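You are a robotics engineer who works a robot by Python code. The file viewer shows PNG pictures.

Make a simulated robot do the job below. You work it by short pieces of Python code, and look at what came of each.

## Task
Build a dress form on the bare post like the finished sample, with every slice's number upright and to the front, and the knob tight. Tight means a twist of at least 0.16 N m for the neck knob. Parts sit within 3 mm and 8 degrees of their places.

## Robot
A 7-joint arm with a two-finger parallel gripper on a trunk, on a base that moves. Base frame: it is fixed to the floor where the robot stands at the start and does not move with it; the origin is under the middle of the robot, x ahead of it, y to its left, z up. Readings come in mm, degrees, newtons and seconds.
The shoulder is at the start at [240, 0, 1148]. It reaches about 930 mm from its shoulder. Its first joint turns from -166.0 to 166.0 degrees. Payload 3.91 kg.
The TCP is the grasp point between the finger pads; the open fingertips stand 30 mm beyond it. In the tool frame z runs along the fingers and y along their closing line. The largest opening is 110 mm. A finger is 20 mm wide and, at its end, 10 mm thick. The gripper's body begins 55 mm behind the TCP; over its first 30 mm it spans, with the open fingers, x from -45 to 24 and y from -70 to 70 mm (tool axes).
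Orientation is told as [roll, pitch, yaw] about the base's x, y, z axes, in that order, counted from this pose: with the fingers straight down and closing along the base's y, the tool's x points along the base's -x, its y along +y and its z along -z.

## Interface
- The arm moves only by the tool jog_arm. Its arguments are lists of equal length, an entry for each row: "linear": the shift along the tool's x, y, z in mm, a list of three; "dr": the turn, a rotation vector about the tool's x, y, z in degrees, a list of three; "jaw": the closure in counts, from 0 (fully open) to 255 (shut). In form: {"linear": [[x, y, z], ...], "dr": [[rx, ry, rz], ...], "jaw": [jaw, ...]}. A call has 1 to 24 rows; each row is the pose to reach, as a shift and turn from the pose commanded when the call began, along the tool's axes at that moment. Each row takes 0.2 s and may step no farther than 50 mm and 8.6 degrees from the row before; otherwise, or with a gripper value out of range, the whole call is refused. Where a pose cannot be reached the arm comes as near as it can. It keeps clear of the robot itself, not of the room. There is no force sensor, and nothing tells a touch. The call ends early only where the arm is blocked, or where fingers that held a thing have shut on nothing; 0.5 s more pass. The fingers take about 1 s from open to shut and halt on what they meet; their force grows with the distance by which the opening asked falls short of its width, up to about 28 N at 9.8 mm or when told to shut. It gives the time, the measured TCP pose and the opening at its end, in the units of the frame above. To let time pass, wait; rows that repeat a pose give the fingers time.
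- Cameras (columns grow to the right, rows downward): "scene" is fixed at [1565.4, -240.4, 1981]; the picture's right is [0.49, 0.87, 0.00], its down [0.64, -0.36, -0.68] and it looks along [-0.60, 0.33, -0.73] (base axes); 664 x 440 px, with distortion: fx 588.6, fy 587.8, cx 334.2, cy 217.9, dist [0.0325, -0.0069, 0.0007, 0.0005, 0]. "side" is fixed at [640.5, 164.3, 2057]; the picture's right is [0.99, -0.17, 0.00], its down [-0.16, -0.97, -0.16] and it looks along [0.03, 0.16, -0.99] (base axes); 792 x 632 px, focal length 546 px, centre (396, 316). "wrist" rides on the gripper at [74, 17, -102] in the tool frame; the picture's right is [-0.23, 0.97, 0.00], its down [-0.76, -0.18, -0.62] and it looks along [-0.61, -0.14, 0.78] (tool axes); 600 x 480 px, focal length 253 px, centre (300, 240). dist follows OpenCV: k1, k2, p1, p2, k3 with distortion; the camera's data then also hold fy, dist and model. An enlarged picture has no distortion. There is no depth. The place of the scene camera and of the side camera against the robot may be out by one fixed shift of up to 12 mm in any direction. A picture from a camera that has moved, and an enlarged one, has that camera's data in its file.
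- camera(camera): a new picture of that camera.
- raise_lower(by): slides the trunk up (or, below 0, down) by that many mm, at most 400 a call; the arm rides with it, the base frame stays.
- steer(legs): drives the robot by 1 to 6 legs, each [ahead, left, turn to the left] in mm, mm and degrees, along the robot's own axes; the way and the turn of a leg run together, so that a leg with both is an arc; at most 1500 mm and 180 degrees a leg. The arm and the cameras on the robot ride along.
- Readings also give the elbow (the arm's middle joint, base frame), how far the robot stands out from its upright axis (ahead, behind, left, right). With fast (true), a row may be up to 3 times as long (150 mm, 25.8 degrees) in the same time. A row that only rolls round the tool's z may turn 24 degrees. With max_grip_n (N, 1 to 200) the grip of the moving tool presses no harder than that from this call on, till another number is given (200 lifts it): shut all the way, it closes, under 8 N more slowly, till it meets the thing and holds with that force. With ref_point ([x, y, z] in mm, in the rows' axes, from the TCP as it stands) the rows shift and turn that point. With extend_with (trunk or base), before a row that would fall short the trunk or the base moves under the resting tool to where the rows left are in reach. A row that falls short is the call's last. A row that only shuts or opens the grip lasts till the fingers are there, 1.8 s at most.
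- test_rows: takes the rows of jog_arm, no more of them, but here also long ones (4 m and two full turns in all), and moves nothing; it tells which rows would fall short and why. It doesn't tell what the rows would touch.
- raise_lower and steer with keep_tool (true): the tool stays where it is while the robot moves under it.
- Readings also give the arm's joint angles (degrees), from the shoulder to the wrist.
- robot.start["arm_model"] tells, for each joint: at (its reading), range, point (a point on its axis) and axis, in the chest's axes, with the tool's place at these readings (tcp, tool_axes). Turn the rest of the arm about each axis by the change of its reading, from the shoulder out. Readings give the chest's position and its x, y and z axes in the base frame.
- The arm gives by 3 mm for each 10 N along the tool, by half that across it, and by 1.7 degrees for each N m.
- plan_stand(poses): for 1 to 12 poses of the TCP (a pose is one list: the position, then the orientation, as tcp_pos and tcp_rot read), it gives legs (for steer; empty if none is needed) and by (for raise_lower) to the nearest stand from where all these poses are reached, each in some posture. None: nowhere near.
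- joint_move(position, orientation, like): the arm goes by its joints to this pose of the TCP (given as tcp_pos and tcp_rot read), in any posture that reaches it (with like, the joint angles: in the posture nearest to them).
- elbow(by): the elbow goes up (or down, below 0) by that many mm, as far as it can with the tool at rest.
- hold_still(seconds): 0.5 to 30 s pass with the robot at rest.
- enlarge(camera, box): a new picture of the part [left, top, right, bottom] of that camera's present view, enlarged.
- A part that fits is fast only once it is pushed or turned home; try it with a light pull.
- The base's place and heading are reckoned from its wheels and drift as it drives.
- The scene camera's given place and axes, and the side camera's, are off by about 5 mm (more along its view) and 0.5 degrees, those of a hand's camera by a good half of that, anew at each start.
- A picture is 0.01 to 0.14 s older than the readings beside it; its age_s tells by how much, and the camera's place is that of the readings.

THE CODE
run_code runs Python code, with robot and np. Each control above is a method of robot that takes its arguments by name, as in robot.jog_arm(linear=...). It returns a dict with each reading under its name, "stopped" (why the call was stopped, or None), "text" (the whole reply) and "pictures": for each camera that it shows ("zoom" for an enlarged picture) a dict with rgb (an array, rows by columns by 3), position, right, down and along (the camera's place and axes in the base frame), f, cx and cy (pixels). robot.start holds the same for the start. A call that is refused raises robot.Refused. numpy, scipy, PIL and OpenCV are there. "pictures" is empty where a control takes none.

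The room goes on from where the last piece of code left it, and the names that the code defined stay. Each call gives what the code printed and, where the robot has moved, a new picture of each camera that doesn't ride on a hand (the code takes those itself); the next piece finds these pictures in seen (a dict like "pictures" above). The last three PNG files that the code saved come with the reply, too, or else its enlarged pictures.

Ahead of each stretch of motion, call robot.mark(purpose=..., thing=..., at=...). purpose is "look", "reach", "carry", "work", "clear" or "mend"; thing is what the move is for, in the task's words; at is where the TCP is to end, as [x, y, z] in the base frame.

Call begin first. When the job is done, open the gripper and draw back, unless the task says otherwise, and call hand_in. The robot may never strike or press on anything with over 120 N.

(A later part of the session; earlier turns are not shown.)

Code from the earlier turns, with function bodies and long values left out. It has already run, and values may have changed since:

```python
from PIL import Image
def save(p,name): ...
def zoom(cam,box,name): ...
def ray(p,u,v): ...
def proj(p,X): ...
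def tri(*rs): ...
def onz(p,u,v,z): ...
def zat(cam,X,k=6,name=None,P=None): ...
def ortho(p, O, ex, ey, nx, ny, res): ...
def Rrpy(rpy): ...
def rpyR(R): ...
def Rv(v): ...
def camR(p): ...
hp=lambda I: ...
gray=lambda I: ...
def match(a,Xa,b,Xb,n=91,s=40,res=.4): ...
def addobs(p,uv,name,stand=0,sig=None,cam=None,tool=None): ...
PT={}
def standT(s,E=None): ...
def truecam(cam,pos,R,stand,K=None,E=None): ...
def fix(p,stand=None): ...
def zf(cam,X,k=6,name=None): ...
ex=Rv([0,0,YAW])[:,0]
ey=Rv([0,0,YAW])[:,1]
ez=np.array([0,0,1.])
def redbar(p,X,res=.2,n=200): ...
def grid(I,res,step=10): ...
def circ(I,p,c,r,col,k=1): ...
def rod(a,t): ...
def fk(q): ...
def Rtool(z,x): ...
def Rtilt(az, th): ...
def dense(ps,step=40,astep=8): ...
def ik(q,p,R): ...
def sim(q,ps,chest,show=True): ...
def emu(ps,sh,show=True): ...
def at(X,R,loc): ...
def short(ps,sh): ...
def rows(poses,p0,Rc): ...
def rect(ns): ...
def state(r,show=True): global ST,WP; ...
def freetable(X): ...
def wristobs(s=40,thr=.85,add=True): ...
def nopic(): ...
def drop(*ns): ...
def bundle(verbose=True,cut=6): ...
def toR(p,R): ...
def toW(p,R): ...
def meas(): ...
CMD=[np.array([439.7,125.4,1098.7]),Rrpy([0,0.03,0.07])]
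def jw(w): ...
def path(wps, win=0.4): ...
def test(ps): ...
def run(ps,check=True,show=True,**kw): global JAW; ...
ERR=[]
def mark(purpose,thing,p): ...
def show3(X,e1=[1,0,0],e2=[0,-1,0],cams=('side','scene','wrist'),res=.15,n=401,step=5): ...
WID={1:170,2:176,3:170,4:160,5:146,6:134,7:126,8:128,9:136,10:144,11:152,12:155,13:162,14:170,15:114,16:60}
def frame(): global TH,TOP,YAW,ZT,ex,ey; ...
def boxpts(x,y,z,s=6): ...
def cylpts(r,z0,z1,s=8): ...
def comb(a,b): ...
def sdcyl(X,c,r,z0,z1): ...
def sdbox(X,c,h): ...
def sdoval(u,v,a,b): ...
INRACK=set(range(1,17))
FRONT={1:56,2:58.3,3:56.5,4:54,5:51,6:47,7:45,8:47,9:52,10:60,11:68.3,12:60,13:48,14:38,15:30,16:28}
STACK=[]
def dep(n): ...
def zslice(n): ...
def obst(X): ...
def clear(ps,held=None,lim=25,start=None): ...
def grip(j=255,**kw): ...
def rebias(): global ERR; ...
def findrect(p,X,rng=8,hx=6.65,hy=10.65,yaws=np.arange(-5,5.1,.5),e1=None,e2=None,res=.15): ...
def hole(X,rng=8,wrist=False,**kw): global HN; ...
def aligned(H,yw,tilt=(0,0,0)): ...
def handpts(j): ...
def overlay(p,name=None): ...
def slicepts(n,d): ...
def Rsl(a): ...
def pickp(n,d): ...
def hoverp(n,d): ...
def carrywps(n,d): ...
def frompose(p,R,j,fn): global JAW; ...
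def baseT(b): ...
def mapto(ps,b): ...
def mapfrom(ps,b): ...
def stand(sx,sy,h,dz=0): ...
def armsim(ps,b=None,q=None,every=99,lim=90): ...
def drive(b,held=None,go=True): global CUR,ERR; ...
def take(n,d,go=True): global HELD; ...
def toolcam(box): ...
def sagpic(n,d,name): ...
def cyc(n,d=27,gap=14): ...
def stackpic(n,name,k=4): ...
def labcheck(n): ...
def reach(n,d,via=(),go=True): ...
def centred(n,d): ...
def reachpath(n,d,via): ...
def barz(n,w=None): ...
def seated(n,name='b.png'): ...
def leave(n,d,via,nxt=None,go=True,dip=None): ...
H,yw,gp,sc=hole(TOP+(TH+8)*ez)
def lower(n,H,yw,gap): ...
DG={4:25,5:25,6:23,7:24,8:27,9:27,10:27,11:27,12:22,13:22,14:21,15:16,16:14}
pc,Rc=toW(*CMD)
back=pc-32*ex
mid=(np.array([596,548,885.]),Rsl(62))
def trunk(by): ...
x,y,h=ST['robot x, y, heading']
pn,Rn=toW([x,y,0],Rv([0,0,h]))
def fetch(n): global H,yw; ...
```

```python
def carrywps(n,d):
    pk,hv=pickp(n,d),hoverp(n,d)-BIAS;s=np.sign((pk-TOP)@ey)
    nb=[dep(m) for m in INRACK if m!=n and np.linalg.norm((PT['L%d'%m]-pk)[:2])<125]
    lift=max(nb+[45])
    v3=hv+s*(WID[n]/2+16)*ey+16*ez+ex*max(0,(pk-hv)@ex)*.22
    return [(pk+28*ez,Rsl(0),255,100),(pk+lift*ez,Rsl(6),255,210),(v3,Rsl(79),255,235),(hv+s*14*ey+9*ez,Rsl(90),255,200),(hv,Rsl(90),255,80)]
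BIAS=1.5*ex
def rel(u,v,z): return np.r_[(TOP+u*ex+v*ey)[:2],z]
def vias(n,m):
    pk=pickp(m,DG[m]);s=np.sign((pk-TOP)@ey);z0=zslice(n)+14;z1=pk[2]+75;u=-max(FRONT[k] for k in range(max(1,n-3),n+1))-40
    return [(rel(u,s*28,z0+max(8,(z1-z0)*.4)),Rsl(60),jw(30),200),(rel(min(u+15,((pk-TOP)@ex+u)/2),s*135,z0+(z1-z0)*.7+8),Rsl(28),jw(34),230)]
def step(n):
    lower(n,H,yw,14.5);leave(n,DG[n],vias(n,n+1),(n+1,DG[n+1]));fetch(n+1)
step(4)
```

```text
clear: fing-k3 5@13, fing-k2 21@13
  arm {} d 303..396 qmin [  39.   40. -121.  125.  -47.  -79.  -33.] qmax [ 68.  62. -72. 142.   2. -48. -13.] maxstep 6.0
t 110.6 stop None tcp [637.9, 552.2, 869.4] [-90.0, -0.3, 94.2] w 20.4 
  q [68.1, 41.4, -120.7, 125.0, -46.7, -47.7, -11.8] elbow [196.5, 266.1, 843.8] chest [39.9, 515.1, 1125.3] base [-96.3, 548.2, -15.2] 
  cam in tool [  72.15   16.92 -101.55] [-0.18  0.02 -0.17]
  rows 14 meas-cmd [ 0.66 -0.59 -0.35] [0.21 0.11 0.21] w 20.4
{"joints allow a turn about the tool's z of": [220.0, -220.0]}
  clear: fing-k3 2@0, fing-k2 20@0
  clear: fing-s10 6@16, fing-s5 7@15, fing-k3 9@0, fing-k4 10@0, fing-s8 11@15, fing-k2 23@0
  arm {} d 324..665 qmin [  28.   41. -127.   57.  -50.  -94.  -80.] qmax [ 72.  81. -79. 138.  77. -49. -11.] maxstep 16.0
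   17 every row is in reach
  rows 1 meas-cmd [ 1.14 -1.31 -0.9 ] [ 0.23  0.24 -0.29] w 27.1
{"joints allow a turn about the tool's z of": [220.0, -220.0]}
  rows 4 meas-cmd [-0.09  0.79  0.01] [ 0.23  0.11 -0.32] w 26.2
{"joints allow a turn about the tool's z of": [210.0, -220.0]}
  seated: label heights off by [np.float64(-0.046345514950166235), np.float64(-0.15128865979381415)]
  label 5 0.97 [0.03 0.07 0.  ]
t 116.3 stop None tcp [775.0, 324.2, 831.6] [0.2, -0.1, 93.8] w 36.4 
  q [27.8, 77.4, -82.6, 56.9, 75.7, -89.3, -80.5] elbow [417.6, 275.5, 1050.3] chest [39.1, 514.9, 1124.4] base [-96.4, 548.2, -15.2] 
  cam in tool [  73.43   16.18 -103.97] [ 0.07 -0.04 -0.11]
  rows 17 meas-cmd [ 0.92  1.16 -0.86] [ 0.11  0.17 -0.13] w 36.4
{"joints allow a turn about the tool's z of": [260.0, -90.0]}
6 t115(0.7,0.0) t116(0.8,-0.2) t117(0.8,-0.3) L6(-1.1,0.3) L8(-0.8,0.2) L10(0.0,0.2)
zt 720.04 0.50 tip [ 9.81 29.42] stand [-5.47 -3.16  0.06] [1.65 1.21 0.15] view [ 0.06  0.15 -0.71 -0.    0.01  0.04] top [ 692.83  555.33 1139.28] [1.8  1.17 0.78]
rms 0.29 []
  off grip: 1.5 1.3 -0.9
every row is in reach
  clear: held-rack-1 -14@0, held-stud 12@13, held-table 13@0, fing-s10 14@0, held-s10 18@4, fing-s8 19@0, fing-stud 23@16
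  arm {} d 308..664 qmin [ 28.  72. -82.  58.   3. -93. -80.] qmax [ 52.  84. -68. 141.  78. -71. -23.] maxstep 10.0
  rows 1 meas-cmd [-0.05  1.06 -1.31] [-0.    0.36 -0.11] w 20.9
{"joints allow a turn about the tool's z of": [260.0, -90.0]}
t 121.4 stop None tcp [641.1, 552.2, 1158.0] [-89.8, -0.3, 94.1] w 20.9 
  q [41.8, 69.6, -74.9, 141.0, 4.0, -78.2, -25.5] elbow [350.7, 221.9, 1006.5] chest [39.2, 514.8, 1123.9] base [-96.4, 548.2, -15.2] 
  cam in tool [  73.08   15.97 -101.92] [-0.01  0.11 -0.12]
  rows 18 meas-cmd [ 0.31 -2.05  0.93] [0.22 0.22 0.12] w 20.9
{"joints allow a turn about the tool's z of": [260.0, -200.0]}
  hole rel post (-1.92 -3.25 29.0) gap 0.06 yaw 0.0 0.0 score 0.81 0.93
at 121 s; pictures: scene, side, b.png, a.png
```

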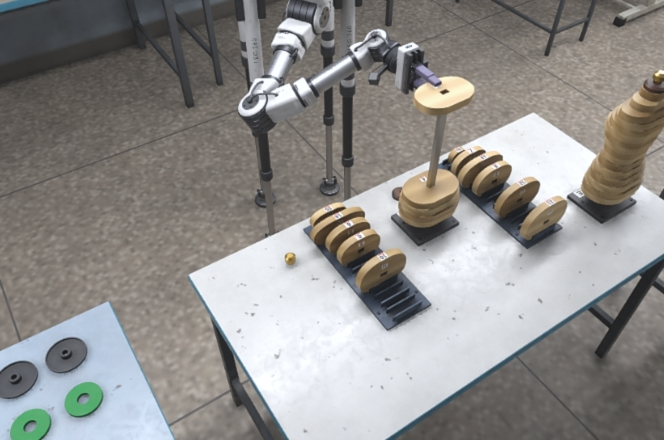

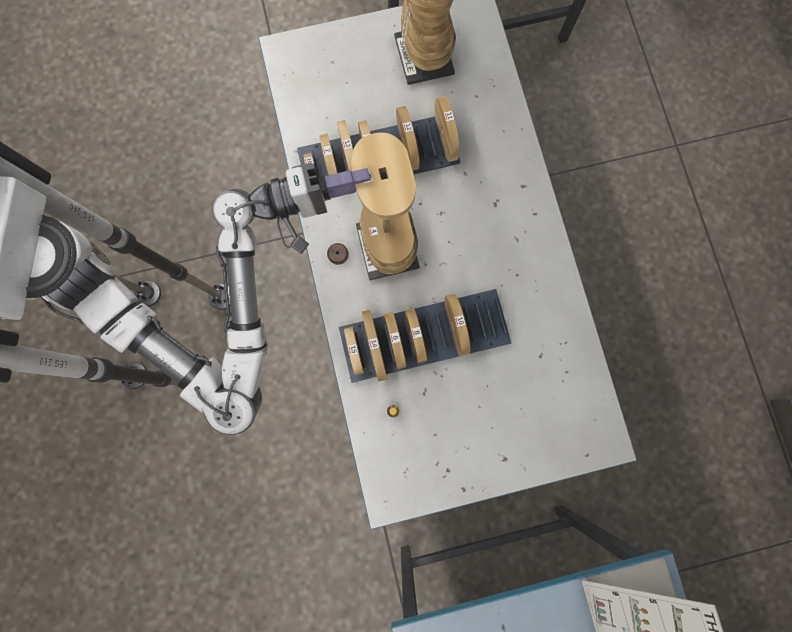

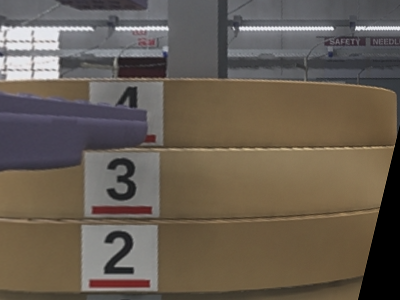

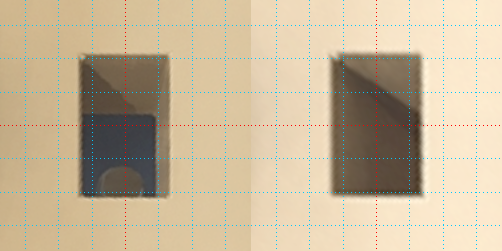

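```python
BIAS=.7*ex-1.8*ey
step(5)
```

```text
clear: fing-k4 2@13, fing-post 20@3, fing-k3 21@13, fing-stud 22@3
  arm {} d 308..386 qmin [  41.   49. -117.  127.  -43.  -79.  -25.] qmax [ 59.  70. -75. 141.   3. -57.  -7.] maxstep 6.0
t 124.4 stop None tcp [643.3, 556.2, 891.1] [-90.0, -0.2, 93.9] w 20.9 
  q [59.5, 49.5, -117.4, 126.6, -43.2, -55.8, -7.0] elbow [236.5, 243.5, 880.1] chest [39.0, 514.9, 1124.5] base [-96.4, 548.2, -15.2] 
  cam in tool [  73.87   16.34 -102.26] [ 0.03 -0.09 -0.01]
  rows 14 meas-cmd [ 0.75 -0.65  0.62] [ 0.2  -0.    0.02] w 20.9
{"joints allow a turn about the tool's z of": [230.0, -220.0]}
  clear: fing-k4 2@0, fing-k3 19@0
  clear: fing-k4 6@0, fing-s6 7@13, fing-k5 8@0, fing-s8 10@15, fing-s14 12@14, fing-k3 22@1
  arm {} d 318..573 qmin [  46.   49. -123.   86.  -46.  -89.  -68.] qmax [ 63.  83. -88. 139.  82. -57.  -7.] maxstep 14.0
   16 every row is in reach
  rows 1 meas-cmd [ 0.26 -0.88  1.98] [0.03 0.02 0.01] w 24.3
{"joints allow a turn about the tool's z of": [230.0, -220.0]}
  rows 4 meas-cmd [ 0.54 -0.07  0.95] [0.17 0.06 0.01] w 25.6
{"joints allow a turn about the tool's z of": [220.0, -220.0]}
  seated: label heights off by [np.float64(1.1495717344753742), np.float64(1.0295138888888886)]
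  label 6 0.96 [-0.05 -0.02  0.  ]
t 129.9 stop None tcp [675.5, 317.0, 824.6] [0.0, -0.1, 94.0] w 37.0 
  q [46.3, 80.1, -93.4, 86.1, 80.5, -85.9, -68.7] elbow [335.4, 193.9, 1062.1] chest [40.2, 514.6, 1124.5] base [-96.4, 548.2, -15.2] 
  cam in tool [  74.52   16.95 -105.63] [-0.06  0.   -0.09]
  rows 16 meas-cmd [ 1.06  0.29 -0.09] [0.1  0.04 0.12] w 37.0
{"joints allow a turn about the tool's z of": [250.0, -100.0]}
4 L8(0.2,0.7) L10(2.3,1.1) L14(-1.2,0.9) L15(-1.9,0.8)
zt 720.13 0.49 tip [ 9.82 29.46] stand [-5.28 -3.11  0.09] [1.62 1.15 0.15] view [ 0.31  0.25 -1.48 -0.02 -0.01  0.03] top [ 692.81  555.27 1139.35] [1.79 1.16 0.78]
rms 0.30 []
  off grip: 1.4 0.3 -0.1
every row is in reach
  clear: held-rack-1 -14@0, held-stud 6@13, held-table 13@0, held-s8 17@3, fing-s8 19@1, fing-s14 19@0, held-post 20@12, fing-stud 21@16
  arm {} d 311..572 qmin [ 42.  79. -93.  87.   4. -88. -68.] qmax [ 59.  86. -71. 140.  83. -69. -16.] maxstep 12.0
Traceback (most recent call last):
  File "code50", line 2, in <module>
    step(5)
    ~~~~^^^
  File "code49", line 13, in step
    lower(n,H,yw,14.5);leave(n,DG[n],vias(n,n+1),(n+1,DG[n+1]));fetch(n+1)
                                                                ~~~~~^^^^^
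  File "code48", line 5, in fetch
    take(n,d)
    ~~~~^^^^^
  File "code38", line 7, in take
    assert min([v[0] for k,v in b.items() if not(k[0]=='held' and v[1]<3 and k[1][:4] in('rack','tabl'))]+[99])>6
           ^^^^^^^^^^^^^^^^^^^^^^^^^^^^^^^^^^^^^^^^^^^^^^^^^^^^^^^^^^^^^^^^^^^^^^^^^^^^^^^^^^^^^^^^^^^^^^^^^^^^^^
AssertionError
at 130 s; pictures: scene, side, b.png
```

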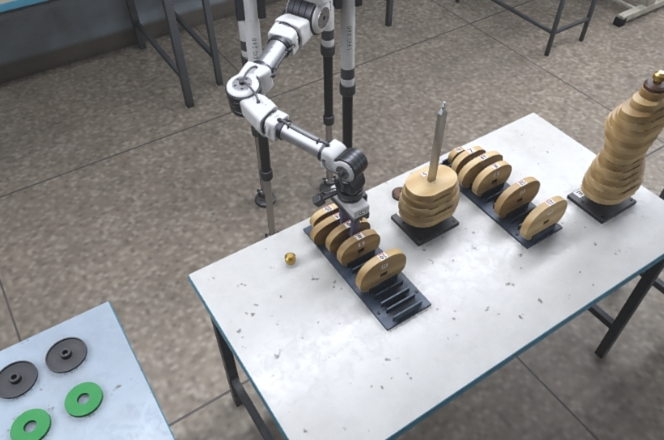

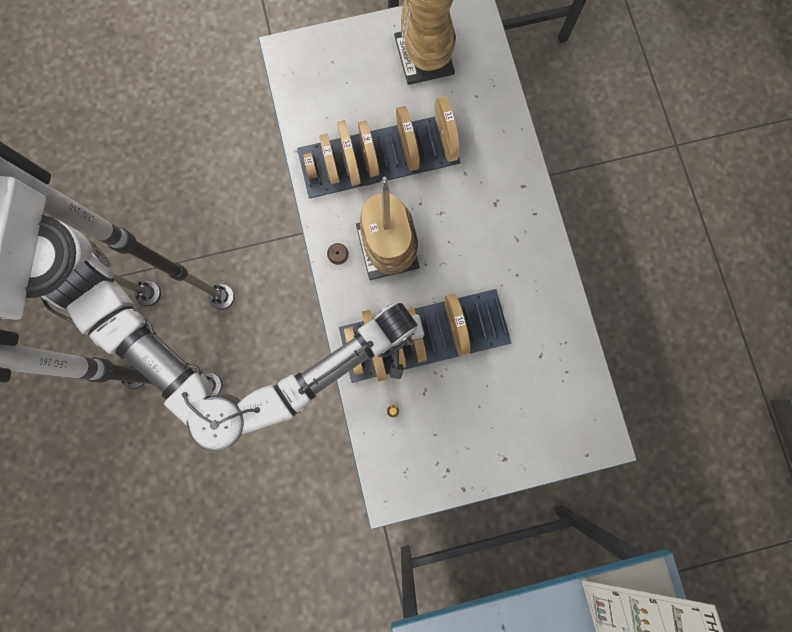

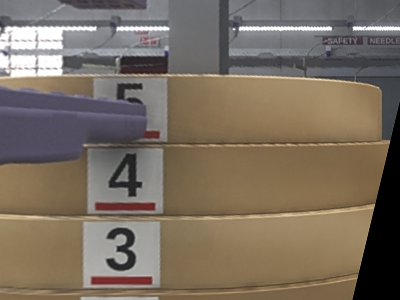

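```python
def carrywps(n,d):
    pk,hv=pickp(n,d),hoverp(n,d)-BIAS;s=np.sign((pk-TOP)@ey)
    nb=[dep(m) for m in INRACK if m!=n and np.linalg.norm((PT['L%d'%m]-pk)[:2])<125]
    lift=max(nb+[45])
    v3=hv+s*(WID[n]/2+26)*ey+20*ez+ex*max(0,(pk-hv)@ex)*.22
    return [(pk+28*ez,Rsl(0),255,100),(pk+lift*ez,Rsl(6),255,210),(v3,Rsl(80),255,235),(hv+s*14*ey+9*ez,Rsl(90),255,200),(hv,Rsl(90),255,80)]
def fetch(n,chk=True):
    global H,yw
    d=DG[n];assert not chk or centred(n,d)
    t=test([x+(255,) for x in cyc(n,d)[2:-1]]);print(t);assert t.startswith('every')
    take(n,d)
    H,yw,gp,sc=hole(TOP+(TH+8)*ez)
    Image.fromarray(show3(H,ex,-ey,cams=('side','scene'),n=251)).save('a.png')
    assert gp<.4 and sc>.4 and abs(yw)<3 and np.linalg.norm((H-TOP)[:2])<6.5 and abs(H[2]-TOP[2]-TH-8)<3.5
fetch(6,False)
```

```text
every row is in reach
  clear: held-rack-1 -14@0, held-stud 12@13, held-table 13@0, held-s8 16@3, fing-s8 19@1, fing-s14 19@0, fing-stud 21@16
  arm {} d 311..572 qmin [ 42.  78. -93.  87.   4. -88. -68.] qmax [ 60.  86. -71. 140.  83. -68. -17.] maxstep 11.0
  rows 1 meas-cmd [ 0.79  0.38 -0.3 ] [0.09 0.13 0.11] w 20.3
{"joints allow a turn about the tool's z of": [250.0, -100.0]}
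t 134.8 stop None tcp [646.7, 556.3, 1156.4] [-90.0, -0.1, 93.6] w 20.3 
  q [42.5, 76.4, -78.5, 140.1, 3.7, -78.0, -18.0] elbow [353.8, 208.1, 1046.9] chest [40.4, 514.5, 1124.8] base [-96.4, 548.2, -15.2] 
  cam in tool [  73.97   15.87 -103.65] [-0.01 -0.09 -0.15]
  rows 17 meas-cmd [ 2.08 -0.29 -0.7 ] [ 0.03  0.01 -0.25] w 20.3
{"joints allow a turn about the tool's z of": [260.0, -200.0]}
  hole rel post (1.79 0.88 27.7) gap 0.06 yaw -0.5 -0.5 score 0.78 0.97
at 135 s; pictures: scene, side, a.png
```

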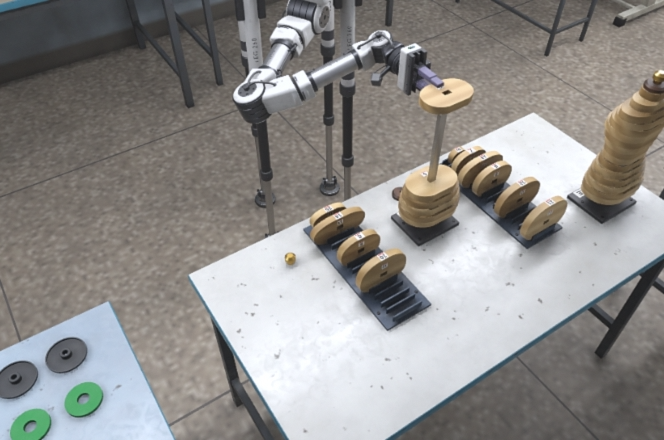

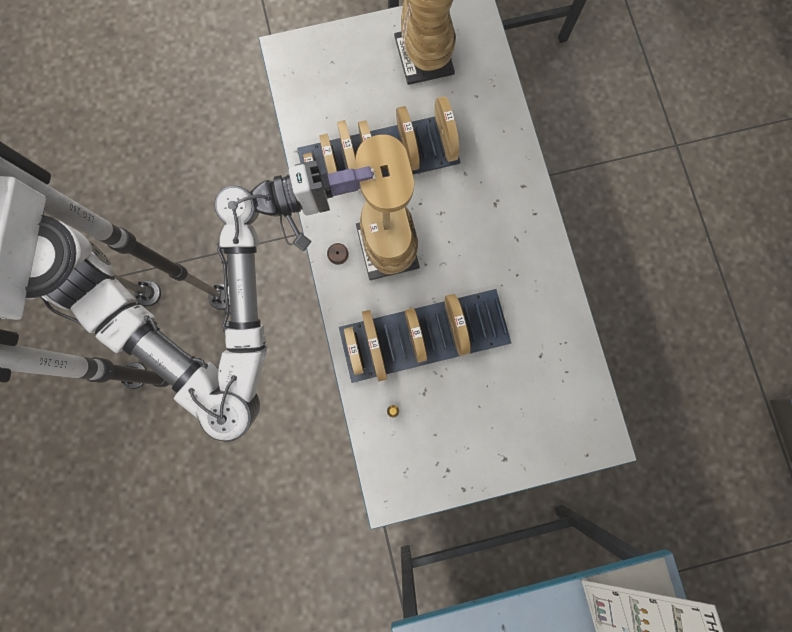

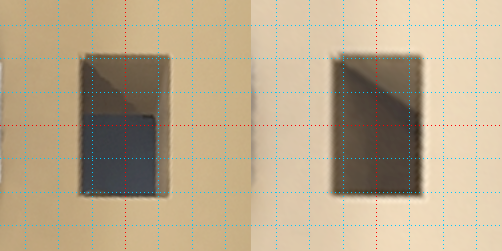

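```python
BIAS=1.1*ex-.5*ey
step(6)
```

```text
clear: fing-k5 4@12, fing-post 19@11, fing-k4 21@12, fing-stud 21@0
  arm {} d 307..375 qmin [  42.   57. -116.  129.  -39.  -78.  -18.] qmax [ 54.  76. -79. 141.   4. -62.  -3.] maxstep 6.0
t 137.8 stop None tcp [643.6, 555.0, 910.9] [-89.9, -0.1, 94.1] w 20.3 
  q [54.9, 57.0, -116.2, 128.8, -39.4, -61.4, -3.3] elbow [266.5, 223.9, 916.5] chest [40.3, 514.5, 1124.9] base [-96.4, 548.2, -15.2] 
  cam in tool [  73.89   15.75 -102.42] [-0.08 -0.02 -0.09]
  rows 13 meas-cmd [ 0.51 -0.01 -0.11] [ 0.04  0.14 -0.29] w 20.3
{"joints allow a turn about the tool's z of": [240.0, -220.0]}
  clear: fing-k5 2@0, fing-k4 19@0, fing-post 24@0
  clear: fing-k5 6@0, fing-s13 6@16, fing-s7 7@14, fing-k6 10@0, fing-s16 14@16, fing-k4 21@1
  arm {} d 317..559 qmin [  -7.   57. -121.   90.  -42. -112.  -24.] qmax [ 58.  61. -67. 139.  59. -62.  -4.] maxstep 13.0
   17 every row is in reach
  rows 1 meas-cmd [ 1.66  0.56 -0.31] [ 0.05  0.32 -0.32] w 27.2
{"joints allow a turn about the tool's z of": [240.0, -220.0]}
  rows 4 meas-cmd [ 0.71 -0.2  -0.05] [ 0.04  0.13 -0.32] w 26.6
{"joints allow a turn about the tool's z of": [230.0, -220.0]}
  seated: label heights off by [np.float64(0.1036432160804015), np.float64(-0.08047904191616766)]
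  label 7 0.96 [-0.   -0.06  0.  ]
t 143.6 stop None tcp [592.5, 794.1, 818.2] [-0.1, 0.0, 93.7] w 33.7 
  q [-3.0, 69.5, -84.4, 90.3, 69.3, -95.3, -17.6] elbow [474.7, 451.6, 1003.0] chest [40.2, 514.6, 1124.6] base [-96.4, 548.2, -15.2] 
  cam in tool [  76.82   17.51 -103.23] [-0.05  0.04 -0.18]
  rows 17 meas-cmd [ 0.34  1.09 -0.65] [-0.02 -0.07 -0.1 ] w 33.7
{"joints allow a turn about the tool's z of": [200.0, -150.0]}
3 L9(-1.4,-2.1) L13(-1.2,-2.1) L16(-1.0,-2.0)
zt 720.24 0.49 tip [ 9.82 29.39] stand [-5.34 -2.98  0.07] [1.61 1.14 0.15] view [ 0.57  1.21  0.31  0.03 -0.03  0.  ] top [ 692.57  555.08 1139.31] [1.79 1.15 0.77]
rms 0.29 []
  off grip: 0.8 1.5 -0.7
every row is in reach
  clear: held-rack1 -14@0, held-table 13@0, held-stud 14@17, fing-s13 14@0, held-s13 15@4, fing-stud 17@17, fing-s16 23@0
  arm {} d 315..558 qmin [  -3.   70.  -84.   90.    6. -101.  -18.] qmax [ 44.  94. -76. 140.  72. -77.  -5.] maxstep 8.0
  rows 1 meas-cmd [0.5  2.07 0.86] [ 0.01  0.02 -0.02] w 20.6
{"joints allow a turn about the tool's z of": [200.0, -150.0]}
t 148.5 stop None tcp [649.9, 554.0, 1156.6] [-89.8, -0.4, 94.1] w 20.6 
  q [45.0, 88.9, -83.1, 139.6, 6.2, -75.6, -5.2] elbow [348.3, 195.5, 1119.9] chest [40.0, 514.6, 1124.4] base [-96.4, 548.2, -15.2] 
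  cam in tool [  73.53   15.95 -103.06] [-0.07  0.03 -0.14]
  rows 18 meas-cmd [ 1.85 -1.03 -0.52] [0.31 0.26 0.16] w 20.6
{"joints allow a turn about the tool's z of": [260.0, -200.0]}
  hole rel post (2.06 -1.91 27.9) gap 0.03 yaw 0.0 0.0 score 0.80 0.85
at 149 s; pictures: scene, side, b.png, a.png
```

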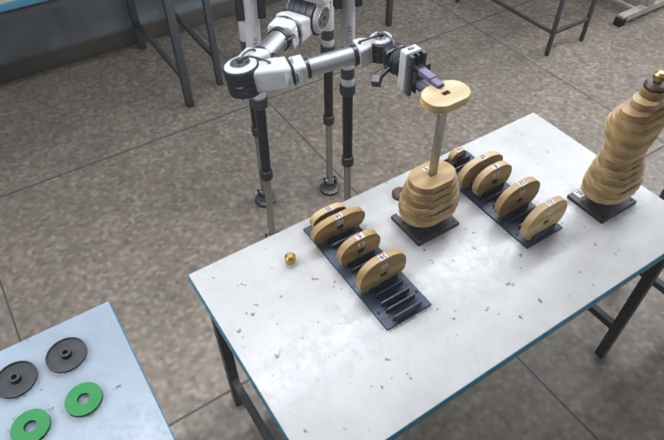

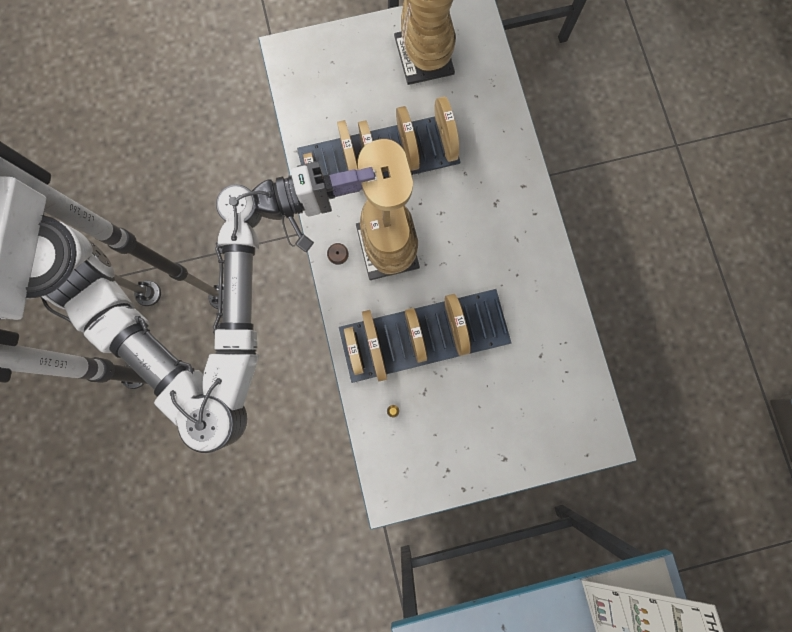

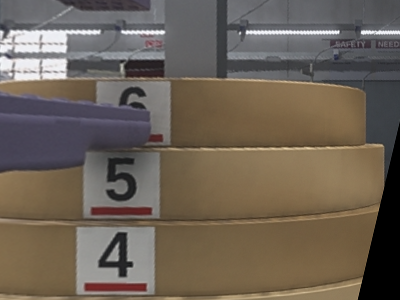

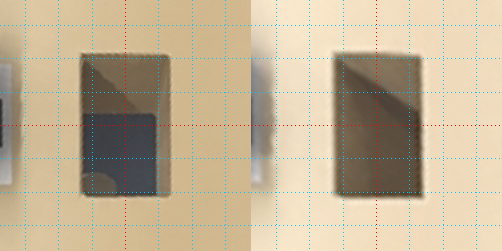

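```python
BIAS=1.8*ex-1.2*ey
step(7)
```

```text
clear: fing-k6 5@11, fing-post 16@10, fing-stud 17@0, fing-k5 21@11
  arm {} d 311..366 qmin [  44.   72. -117.  130.  -34.  -77.   -5.] qmax [ 46.  89. -83. 140.   5. -72.   7.] maxstep 6.0
t 151.3 stop None tcp [647.1, 557.0, 932.6] [-89.7, -0.4, 94.0] w 20.6 
  q [46.9, 71.2, -116.9, 130.4, -33.9, -70.9, 7.4] elbow [320.9, 207.1, 995.0] chest [40.4, 514.6, 1125.9] base [-96.4, 548.2, -15.2] 
  cam in tool [  74.13   16.92 -102.63] [ 0.02  0.05 -0.15]
  rows 12 meas-cmd [ 0.89  0.44 -0.05] [0.3  0.31 0.04] w 20.6
{"joints allow a turn about the tool's z of": [240.0, -230.0]}
  clear: fing-k6 2@0, fing-k5 19@0, fing-post 21@0, fing-stud 23@0
  clear: fing-s8 7@13, fing-k6 8@0, fing-k7 11@0, fing-k5 22@1
  arm {} d 306..620 qmin [  36.   71. -120.   73.  -37.  -76.  -73.] qmax [  56.  100. -100.  141.   98.  -59.    7.] maxstep 14.0
   16 every row is in reach
  rows 1 meas-cmd [ 1.58  0.15 -0.9 ] [-0.08 -0.06  0.05] w 26.6
{"joints allow a turn about the tool's z of": [240.0, -230.0]}
  rows 4 meas-cmd [ 0.88 -0.41  0.16] [ 0.02 -0.11  0.08] w 26.5
{"joints allow a turn about the tool's z of": [230.0, -220.0]}
  seated: label heights off by [np.float64(-0.023480662983425302), np.float64(-0.1038254632396896)]
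  label 8 0.97 [-0.01  0.05  0.  ]
t 156.8 stop None tcp [724.5, 320.8, 819.8] [0.0, -0.3, 93.6] w 35.7 
  q [36.1, 91.0, -107.1, 72.9, 96.5, -74.0, -73.1] elbow [387.9, 228.9, 1121.6] chest [39.9, 514.2, 1124.0] base [-96.4, 548.2, -15.2] 
  cam in tool [  74.54   16.95 -104.09] [-0.17  0.01 -0.12]
  rows 16 meas-cmd [ 0.53  1.11 -0.82] [ 0.29  0.1  -0.27] w 35.7
{"joints allow a turn about the tool's z of": [260.0, -90.0]}
3 t116(-0.4,-0.2) L10(-0.1,0.4) L14(-1.3,0.6)
zt 720.31 0.48 tip [ 9.82 29.4 ] stand [-5.19 -3.07  0.09] [1.6  1.11 0.14] view [ 0.49 -0.08 -0.48  0.01 -0.04  0.04] top [ 692.57  554.99 1139.34] [1.79 1.15 0.77]
rms 0.29 []
  off grip: 0.8 1.0 -0.9
every row is in reach
  clear: held-rack-1 -14@0, held-table 13@0, held-stud 13@17, fing-stud 17@16
  arm {} d 314..619 qmin [  36.   92. -107.   74.    7.  -76.  -73.] qmax [ 62. 109. -79. 140.  99. -49.   3.] maxstep 10.0
  rows 1 meas-cmd [ 0.37  1.12 -0.91] [ 0.3   0.11 -0.27] w 20.6
{"joints allow a turn about the tool's z of": [260.0, -90.0]}
t 161.6 stop None tcp [648.2, 556.3, 1157.7] [-90.0, -0.2, 93.9] w 20.6 
  q [45.2, 94.3, -84.7, 139.9, 6.8, -75.9, 0.0] elbow [343.5, 194.4, 1152.9] chest [40.6, 515.1, 1122.7] base [-96.4, 548.2, -15.2] 
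  cam in tool [  73.95   16.24 -104.07] [-0.13  0.06 -0.27]
  rows 18 meas-cmd [0.64 0.36 0.33] [ 0.06  0.07 -0.04] w 20.6
{"joints allow a turn about the tool's z of": [260.0, -200.0]}
  hole rel post (-1.50 -0.11 28.8) gap 0.03 yaw 0.0 -0.5 score 0.80 0.92
at 162 s; pictures: scene, side, b.png, a.png
```

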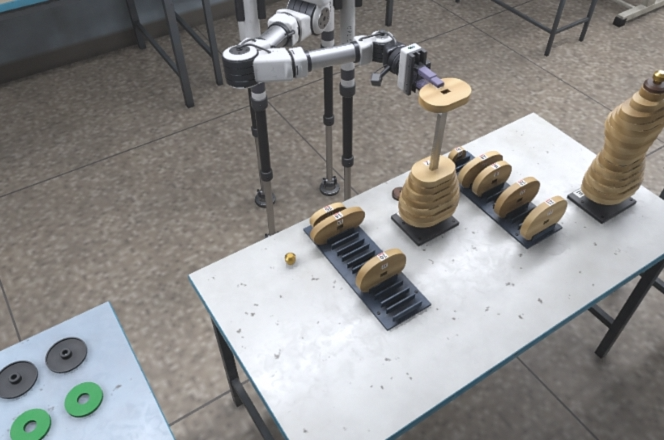

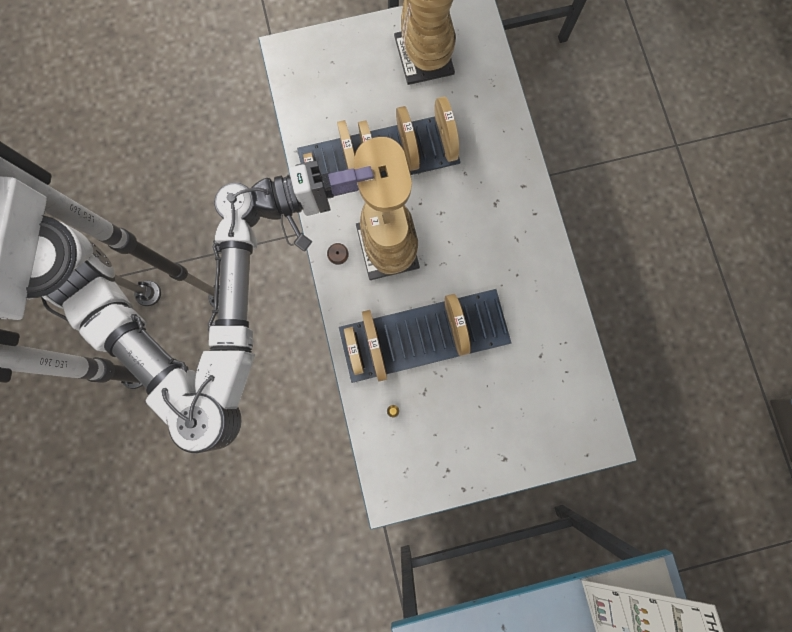

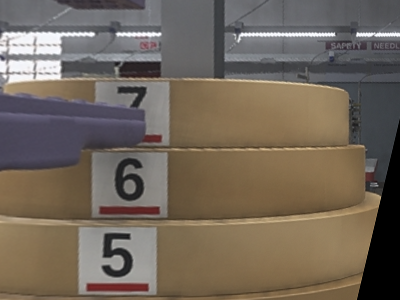

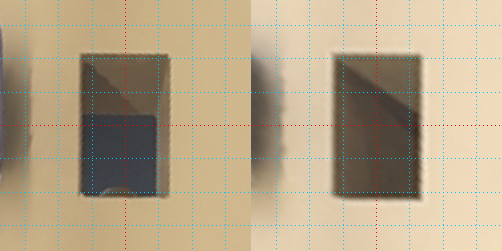

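```python
BIAS=1.5*ex-1.2*ey
step(8)
```

```text
clear: fing-k7 5@11, fing-post 14@3, fing-stud 16@3, fing-k6 21@11
  arm {} d 313..356 qmin [  44.   78. -116.  132.  -29.  -76.    0.] qmax [ 45.  94. -85. 140.   6. -74.  10.] maxstep 6.0
t 164.3 stop None tcp [647.8, 555.5, 954.9] [-90.0, -0.1, 94.1] w 20.6 
  q [45.0, 76.7, -115.8, 132.2, -30.2, -73.5, 9.7] elbow [336.1, 202.3, 1027.9] chest [40.6, 515.3, 1124.7] base [-96.4, 548.2, -15.2] 
  cam in tool [  73.21   18.87 -100.79] [ 0.01  0.07 -0.11]
  rows 12 meas-cmd [ 0.41 -0.11  0.22] [ 0.05 -0.   -0.1 ] w 20.6
{"joints allow a turn about the tool's z of": [250.0, -230.0]}
  clear: fing-k7 2@0, fing-post 20@0, fing-k6 20@0, fing-stud 22@0
  clear: fing-s9 7@13, fing-s13 8@15, fing-k8 8@0, fing-k7 12@0, fing-k6 23@1
  arm {'post': (69, 15), 'stud': (76, 15), 'k8': (65, 19), 'k7': (82, 19)} d 306..644 qmin [ -12.   76. -119.   65.  -32.  -94.  -33.] qmax [ 47.  82. -82. 141.  77. -74.   9.] maxstep 14.0
   16 every row is in reach
  rows 1 meas-cmd [ 0.37 -0.   -0.02] [ 0.04  0.11 -0.09] w 26.8
{"joints allow a turn about the tool's z of": [250.0, -230.0]}
  rows 4 meas-cmd [0.46 0.33 0.96] [ 0.02 -0.01 -0.09] w 26.8
{"joints allow a turn about the tool's z of": [240.0, -230.0]}
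  seated: label heights off by [np.float64(1.4306451612903228), np.float64(1.249551971326165)]
  label 9 0.98 [-0.01  0.05  0.  ]
t 169.9 stop None tcp [690.7, 797.7, 829.6] [0.1, -0.1, 93.9] w 36.5 
  q [-11.1, 76.5, -83.9, 65.8, 75.3, -89.9, -32.8] elbow [487.2, 498.9, 1041.9] chest [40.5, 515.3, 1124.4] base [-96.4, 548.2, -15.2] 
  cam in tool [  73.29   14.81 -104.4 ] [-0.03  0.06 -0.21]
  rows 16 meas-cmd [0.44 0.06 1.47] [0.06 0.12 0.09] w 36.5
{"joints allow a turn about the tool's z of": [210.0, -140.0]}
3 L12(1.7,1.7) L13(0.3,1.5) L16(0.0,1.3)
zt 720.25 0.48 tip [ 9.82 29.46] stand [-5.15 -3.07  0.1 ] [1.6  1.11 0.14] view [-0.44 -0.66 -0.73 -0.02  0.02  0.01] top [ 692.71  555.14 1139.39] [1.79 1.14 0.77]
rms 0.29 []
  off grip: 0.2 -0.2 1.5
every row is in reach
  clear: held-rack1 -14@0, held-table 13@0, held-stud 14@17, fing-s13 17@0, fing-stud 21@16
  arm {'post': (73, 2), 'stud': (80, 2), 'k7': (85, 0), 'k8': (68, 0)} d 310..644 qmin [-12.  77. -85.  65.   7. -94. -33.] qmax [ 45.  99. -79. 141.  76. -77.   0.] maxstep 9.0
  rows 1 meas-cmd [0.39 0.21 1.07] [0.06 0.12 0.09] w 20.7
{"joints allow a turn about the tool's z of": [210.0, -140.0]}
t 174.6 stop None tcp [643.8, 556.4, 1158.4] [-90.0, -0.5, 93.9] w 20.6 
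  q [45.4, 94.0, -84.9, 140.5, 6.6, -76.3, 0.1] elbow [342.6, 191.6, 1152.1] chest [39.5, 515.0, 1123.7] base [-96.4, 548.2, -15.2] 
  cam in tool [  73.82   16.56 -102.95] [-0.13 -0.04 -0.29]
  rows 18 meas-cmd [0.92 0.74 0.82] [0.35 0.09 0.03] w 20.6
{"joints allow a turn about the tool's z of": [260.0, -200.0]}
  hole rel post (1.88 1.64 28.4) gap 0.07 yaw 0.0 0.0 score 0.69 0.90
at 175 s; pictures: scene, side, b.png, a.png
```

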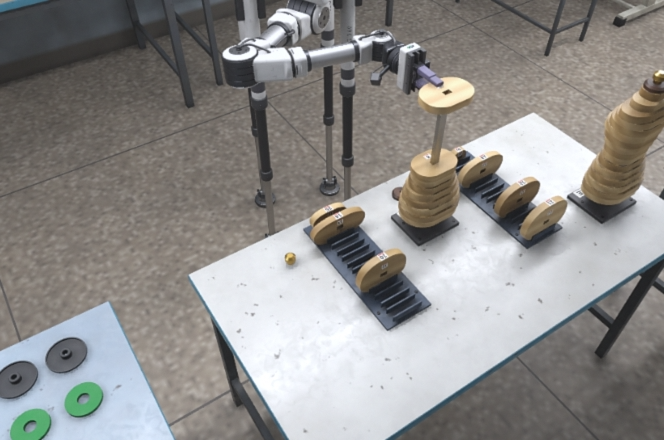

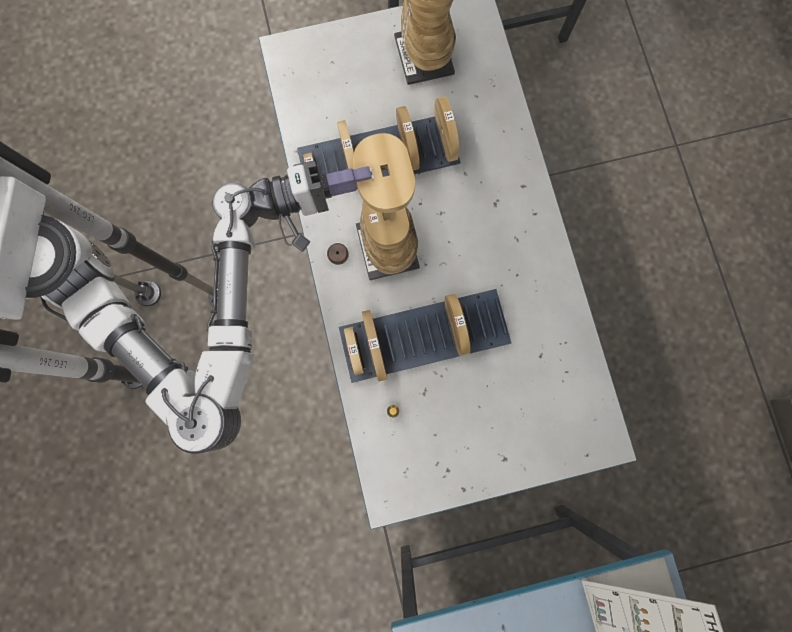

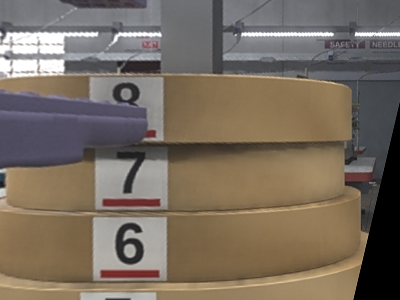

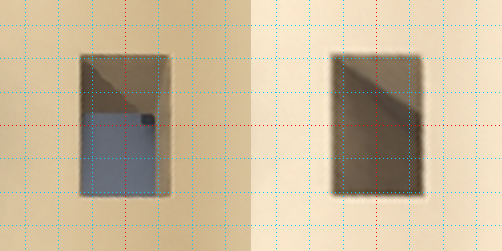

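```python
BIAS=1.5*ex-.7*ey
step(9)
```

```text
clear: fing-k8 5@10, fing-post 21@9, fing-stud 22@0, fing-k7 25@10
  arm {} d 306..340 qmin [  44.   80. -114.  135.  -27.  -77.    0.] qmax [ 45.  94. -85. 141.   6. -76.   9.] maxstep 6.0
t 177.1 stop None tcp [641.6, 554.7, 974.5] [-90.0, -0.4, 93.8] w 20.6 
  q [45.3, 79.2, -114.0, 135.1, -27.1, -75.2, 9.2] elbow [338.2, 199.3, 1040.5] chest [39.8, 513.4, 1123.1] base [-96.4, 548.2, -15.2] 
  cam in tool [  76.51   17.57 -102.39] [-0.1   0.04 -0.23]
  rows 11 meas-cmd [ 0.8  -0.83 -0.33] [ 0.28  0.07 -0.12] w 20.6
{"joints allow a turn about the tool's z of": [250.0, -230.0]}
  clear: fing-k8 2@0, fing-k7 23@0
  clear: fing-k9 5@5, fing-s10 7@14, fing-k8 16@0
  arm {} d 292..711 qmin [  14.   79. -117.   33.  -29.  -82.  -91.] qmax [ 56. 104. -96. 144. 102. -58.   9.] maxstep 19.0
   17 every row is in reach
  rows 1 meas-cmd [ 0.41  0.13 -0.61] [ 0.23  0.17 -0.12] w 26.7
{"joints allow a turn about the tool's z of": [250.0, -230.0]}
  rows 4 meas-cmd [-0.09 -0.11  0.85] [ 0.34  0.14 -0.09] w 26.6
{"joints allow a turn about the tool's z of": [240.0, -230.0]}
  seated: label heights off by [np.float64(0.017378048780487987), np.float64(-0.15170164492342622)]
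  label 10 0.97 [0.05 0.07 0.  ]
t 183.0 stop None tcp [822.8, 324.8, 839.5] [-0.2, -0.3, 93.7] w 35.6 
  q [14.1, 87.1, -103.7, 32.3, 100.4, -80.0, -91.2] elbow [466.2, 347.7, 1099.2] chest [39.5, 514.7, 1124.5] base [-96.4, 548.2, -15.2] 
  cam in tool [  73.01   16.93 -101.04] [-0.02  0.01 -0.14]
  rows 17 meas-cmd [-0.61 -0.96 -1.55] [ 0.31 -0.17 -0.13] w 35.6
{"joints allow a turn about the tool's z of": [260.0, -80.0]}
3 t115(-3.2,-1.5) t116(-3.6,-1.3) t117(-3.5,-1.1)
zt 720.27 0.47 tip [ 9.82 29.38] stand [-4.92 -3.15  0.11] [1.6  1.09 0.14] view [ 0.96  0.02  1.11  0.03 -0.1  -0.03] top [ 692.77  555.02 1139.4 ] [1.79 1.13 0.77]
rms 0.29 []
  off grip: -0.4 -0.9 -1.6
every row is in reach
  clear: held-rack-1 -14@0, held-stud 13@16, held-table 13@0
  arm {} d 300..710 qmin [  14.   88. -104.   33.    7.  -81.  -90.] qmax [ 60. 109. -80. 142. 100. -45.   4.] maxstep 16.0
  rows 1 meas-cmd [-0.77 -1.12 -1.53] [ 0.25 -0.16 -0.13] w 20.3
{"joints allow a turn about the tool's z of": [260.0, -80.0]}
t 187.4 stop None tcp [633.6, 553.2, 1158.1] [-90.0, -0.1, 94.0] w 20.3 
  q [46.5, 95.3, -85.0, 142.1, 7.0, -76.8, 1.2] elbow [338.0, 192.7, 1160.4] chest [39.5, 514.7, 1124.1] base [-96.4, 548.2, -15.2] 
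  cam in tool [  73.77   16.07 -102.39] [ 0.01  0.17 -0.15]
  rows 17 meas-cmd [ 0.67 -1.35  0.86] [ 0.03 -0.01  0.03] w 20.3
{"joints allow a turn about the tool's z of": [260.0, -200.0]}
  hole rel post (0.08 0.07 28.7) gap 0.13 yaw -0.5 -0.5 score 0.68 0.94
at 187 s; pictures: scene, side, b.png, a.png
```

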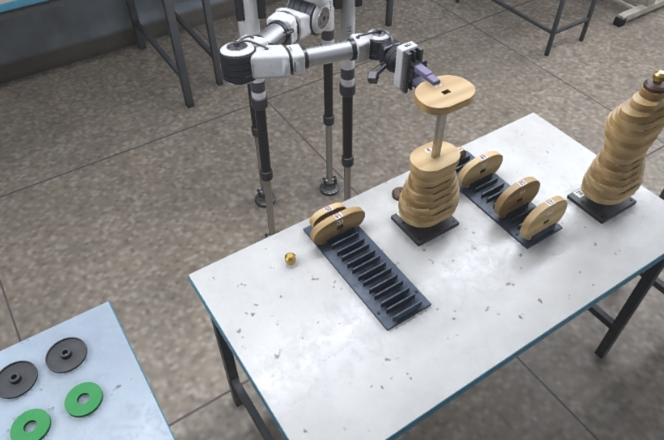

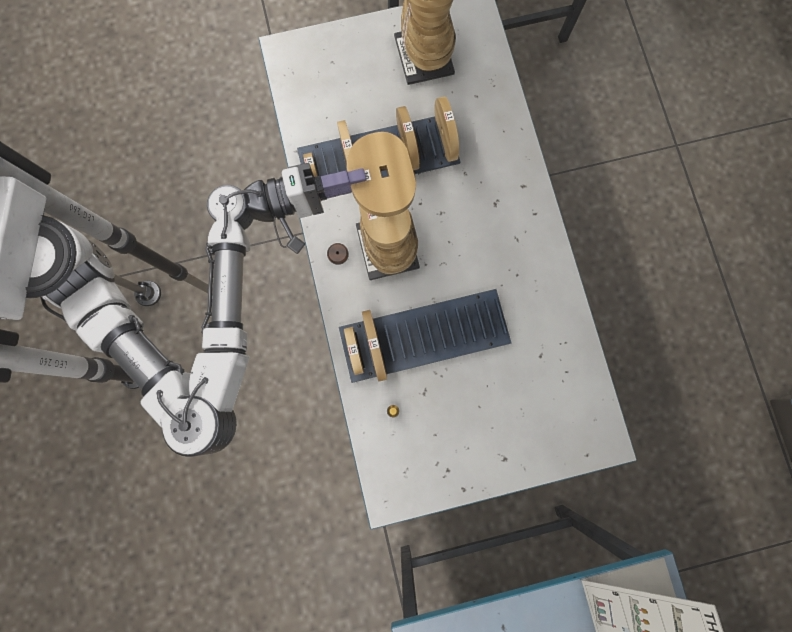

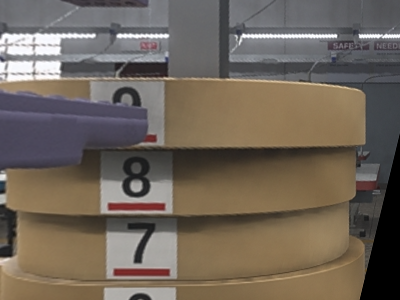

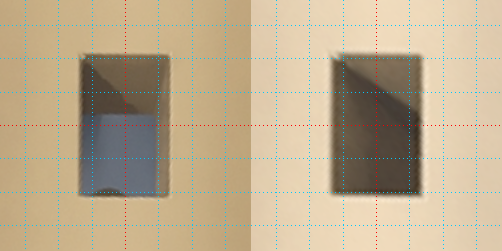

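```python
lower(10,H,yw,14.5)
pc,Rc=toW(*CMD);back=pc-34*ex;mid=(rel(-104,45,990),Rsl(60))
for b in (stand(195,825,-32),stand(195,825,-40)):
    m2=mapfrom([mid],b)[0];print(b,m2[0]);old=list(STACK)
    seq=[];q=ST['joint angles'];last=m2
    for n in (11,12,13):
        STACK.append(n-1)
        s=cyc(n,DG[n])+([v[:2] for v in vias(n,n+1)] if n<13 else []);seq+=s
        q=armsim(dense([last]+s),b,q);last=s[-1]
    STACK[:]=old
    print(test([x+(0,) for x in [(back,Rc),mid]+mapto(seq[:22],b)])[:150])
nopic()
```

```text
clear: fing-k9 5@10
  arm {} d 298..324 qmin [  45.   82. -112.  138.  -24.  -77.    1.] qmax [ 46.  95. -85. 143.   7. -77.   9.] maxstep 6.0
t 190.0 stop None tcp [634.5, 551.8, 995.2] [-89.9, -0.1, 94.3] w 20.3 
  q [45.8, 82.2, -112.0, 137.9, -23.8, -75.9, 8.8] elbow [338.6, 191.3, 1063.1] chest [39.2, 514.2, 1124.8] base [-96.4, 548.2, -15.2] 
  cam in tool [  73.53   17.55 -102.77] [-0.03  0.01 -0.15]
  rows 11 meas-cmd [ 1.34 -1.44 -0.58] [ 0.02  0.12 -0.09] w 20.3
{"joints allow a turn about the tool's z of": [250.0, -230.0]}
[np.float64(-8.531543077542239), np.float64(952.1806234159692), -32, 0] [663.43 799.25 990.  ]
  arm {} d 324..694 qmin [  -9.   67. -102.   44.   35.  -89.  -73.] qmax [ 95. 108. -70. 138.  90.  -3.  -5.] maxstep 22.0
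  arm {'k11': (69, 7), 'k10': (88, 7)} d 324..596 qmin [   8.   73. -109.   80.   25.  -77.  -57.] qmax [ 94. 122. -76. 138. 103.  -4. -25.] maxstep 13.0
  arm {'k12': (85, 5)} d 306..451 qmin [  21.   76. -119.  114.   19.  -61.  -44.] qmax [ 91. 124. -76. 141. 106.  -6. -18.] maxstep 9.0
every row is in reach
[np.float64(11.14933365144529), np.float64(979.2690263247694), -40, 0] [655.28 734.31 990.  ]
  arm {} d 324..694 qmin [ -17.   66. -102.   44.   33.  -89.  -73.] qmax [ 87. 105. -69. 138.  89.  -4.  -5.] maxstep 20.0
  arm {'k11': (65, 7), 'k10': (84, 7)} d 324..596 qmin [   1.   72. -107.   80.   29.  -79.  -56.] qmax [ 86. 124. -75. 138. 101.  -4. -29.] maxstep 13.0
  arm {'k12': (86, 5)} d 306..451 qmin [  13.   76. -119.  114.   18.  -60.  -44.] qmax [ 83. 124. -76. 141. 106.  -6. -18.] maxstep 9.0
every row is in reach
at 190 s; pictures: scene, side, a.png
```

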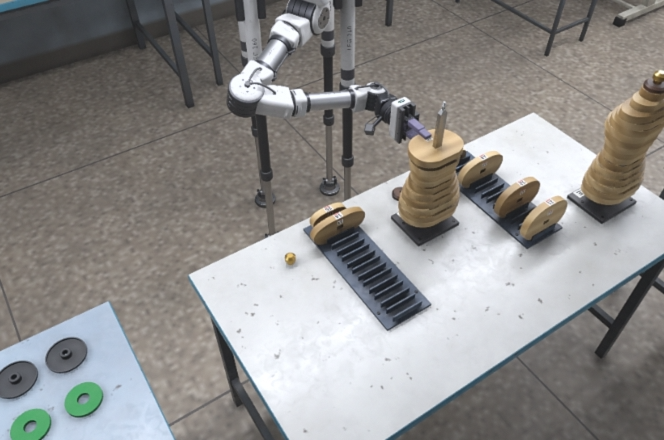

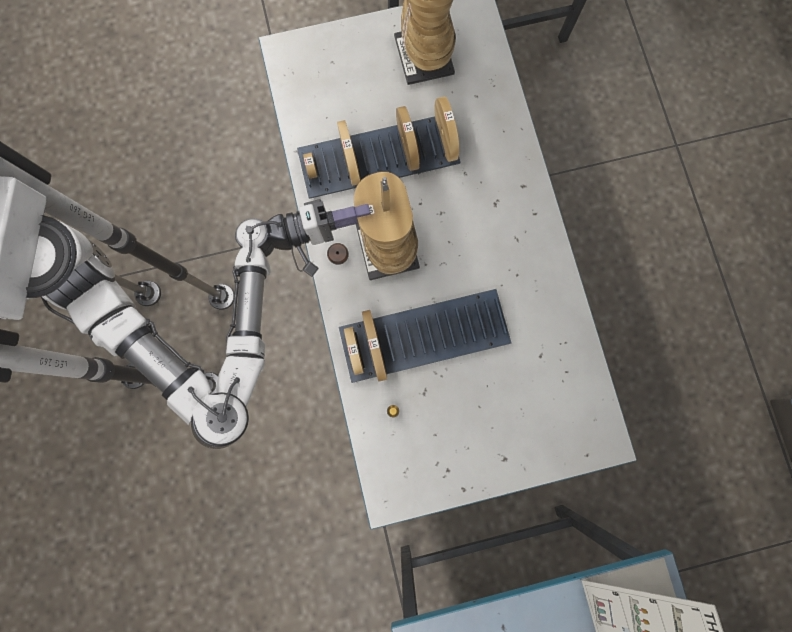

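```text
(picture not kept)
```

```python
leave(10,27,[mid+(jw(30),200)])
mark('reach','slice 11',pickp(11,DG[11]))
drive(stand(197,822,-33))
wristobs(s=60);bundle(1);frame();save(WP,'a.png')
x,y,h=ST['robot x, y, heading'];pn,Rn=toW([x,y,0],Rv([0,0,h]));print('shoulder',pn+Rn@[240,0,0])
```

```text
clear: fing-k9 2@0, fing-k8 23@0
  clear: fing-k10 9@0, fing-k9 19@0
  arm {} d 284..319 qmin [  37.   82. -115.  139.  -26.  -88.   -3.] qmax [ 47.  84. -95. 145.  23. -77.   8.] maxstep 13.0
   6 every row is in reach
  rows 1 meas-cmd [ 1.14 -0.44  0.6 ] [ 0.    0.37 -0.1 ] w 27.4
{"joints allow a turn about the tool's z of": [250.0, -230.0]}
  rows 4 meas-cmd [ 1.89 -1.05  0.4 ] [ 0.03  0.22 -0.1 ] w 26.7
{"joints allow a turn about the tool's z of": [250.0, -230.0]}
  seated: label heights off by [np.float64(0.1057377049180328), np.float64(0.07897167487684698)]
t 193.8 stop None tcp [592.3, 594.8, 990.1] [-60.0, -0.3, 93.9] w 29.8 
  q [37.9, 84.5, -94.9, 142.8, 23.0, -87.2, -3.0] elbow [381.0, 225.5, 1089.1] chest [38.9, 513.9, 1125.6] base [-96.4, 548.2, -15.2] 
  cam in tool [  73.25   16.85 -102.76] [-0.09  0.08 -0.22]
  rows 6 meas-cmd [ 0.99 -1.03  0.42] [0.18 0.06 0.04] w 29.8
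{"joints allow a turn about the tool's z of": [250.0, -200.0]}
  clear: fing-k10 10@0, fing-k9 28@0, fing-k8 43@0, fing-k7 54@0
  leg [-78.25 414.92] -17.906356859397704 hand to [664.9  788.08 990.  ] arm clearance 179
Traceback (most recent call last):
  File "code57", line 3, in <module>
    drive(stand(197,822,-33))
    ~~~~~^^^^^^^^^^^^^^^^^^^^
  File "code36", line 12, in drive
    assert min([v[0] for v in bb.values()]+[99])>15 and am>30
           ^^^^^^^^^^^^^^^^^^^^^^^^^^^^^^^^^^^^^^^^^^^^^^^^^^
AssertionError
at 194 s; pictures: scene, side, b.png
```

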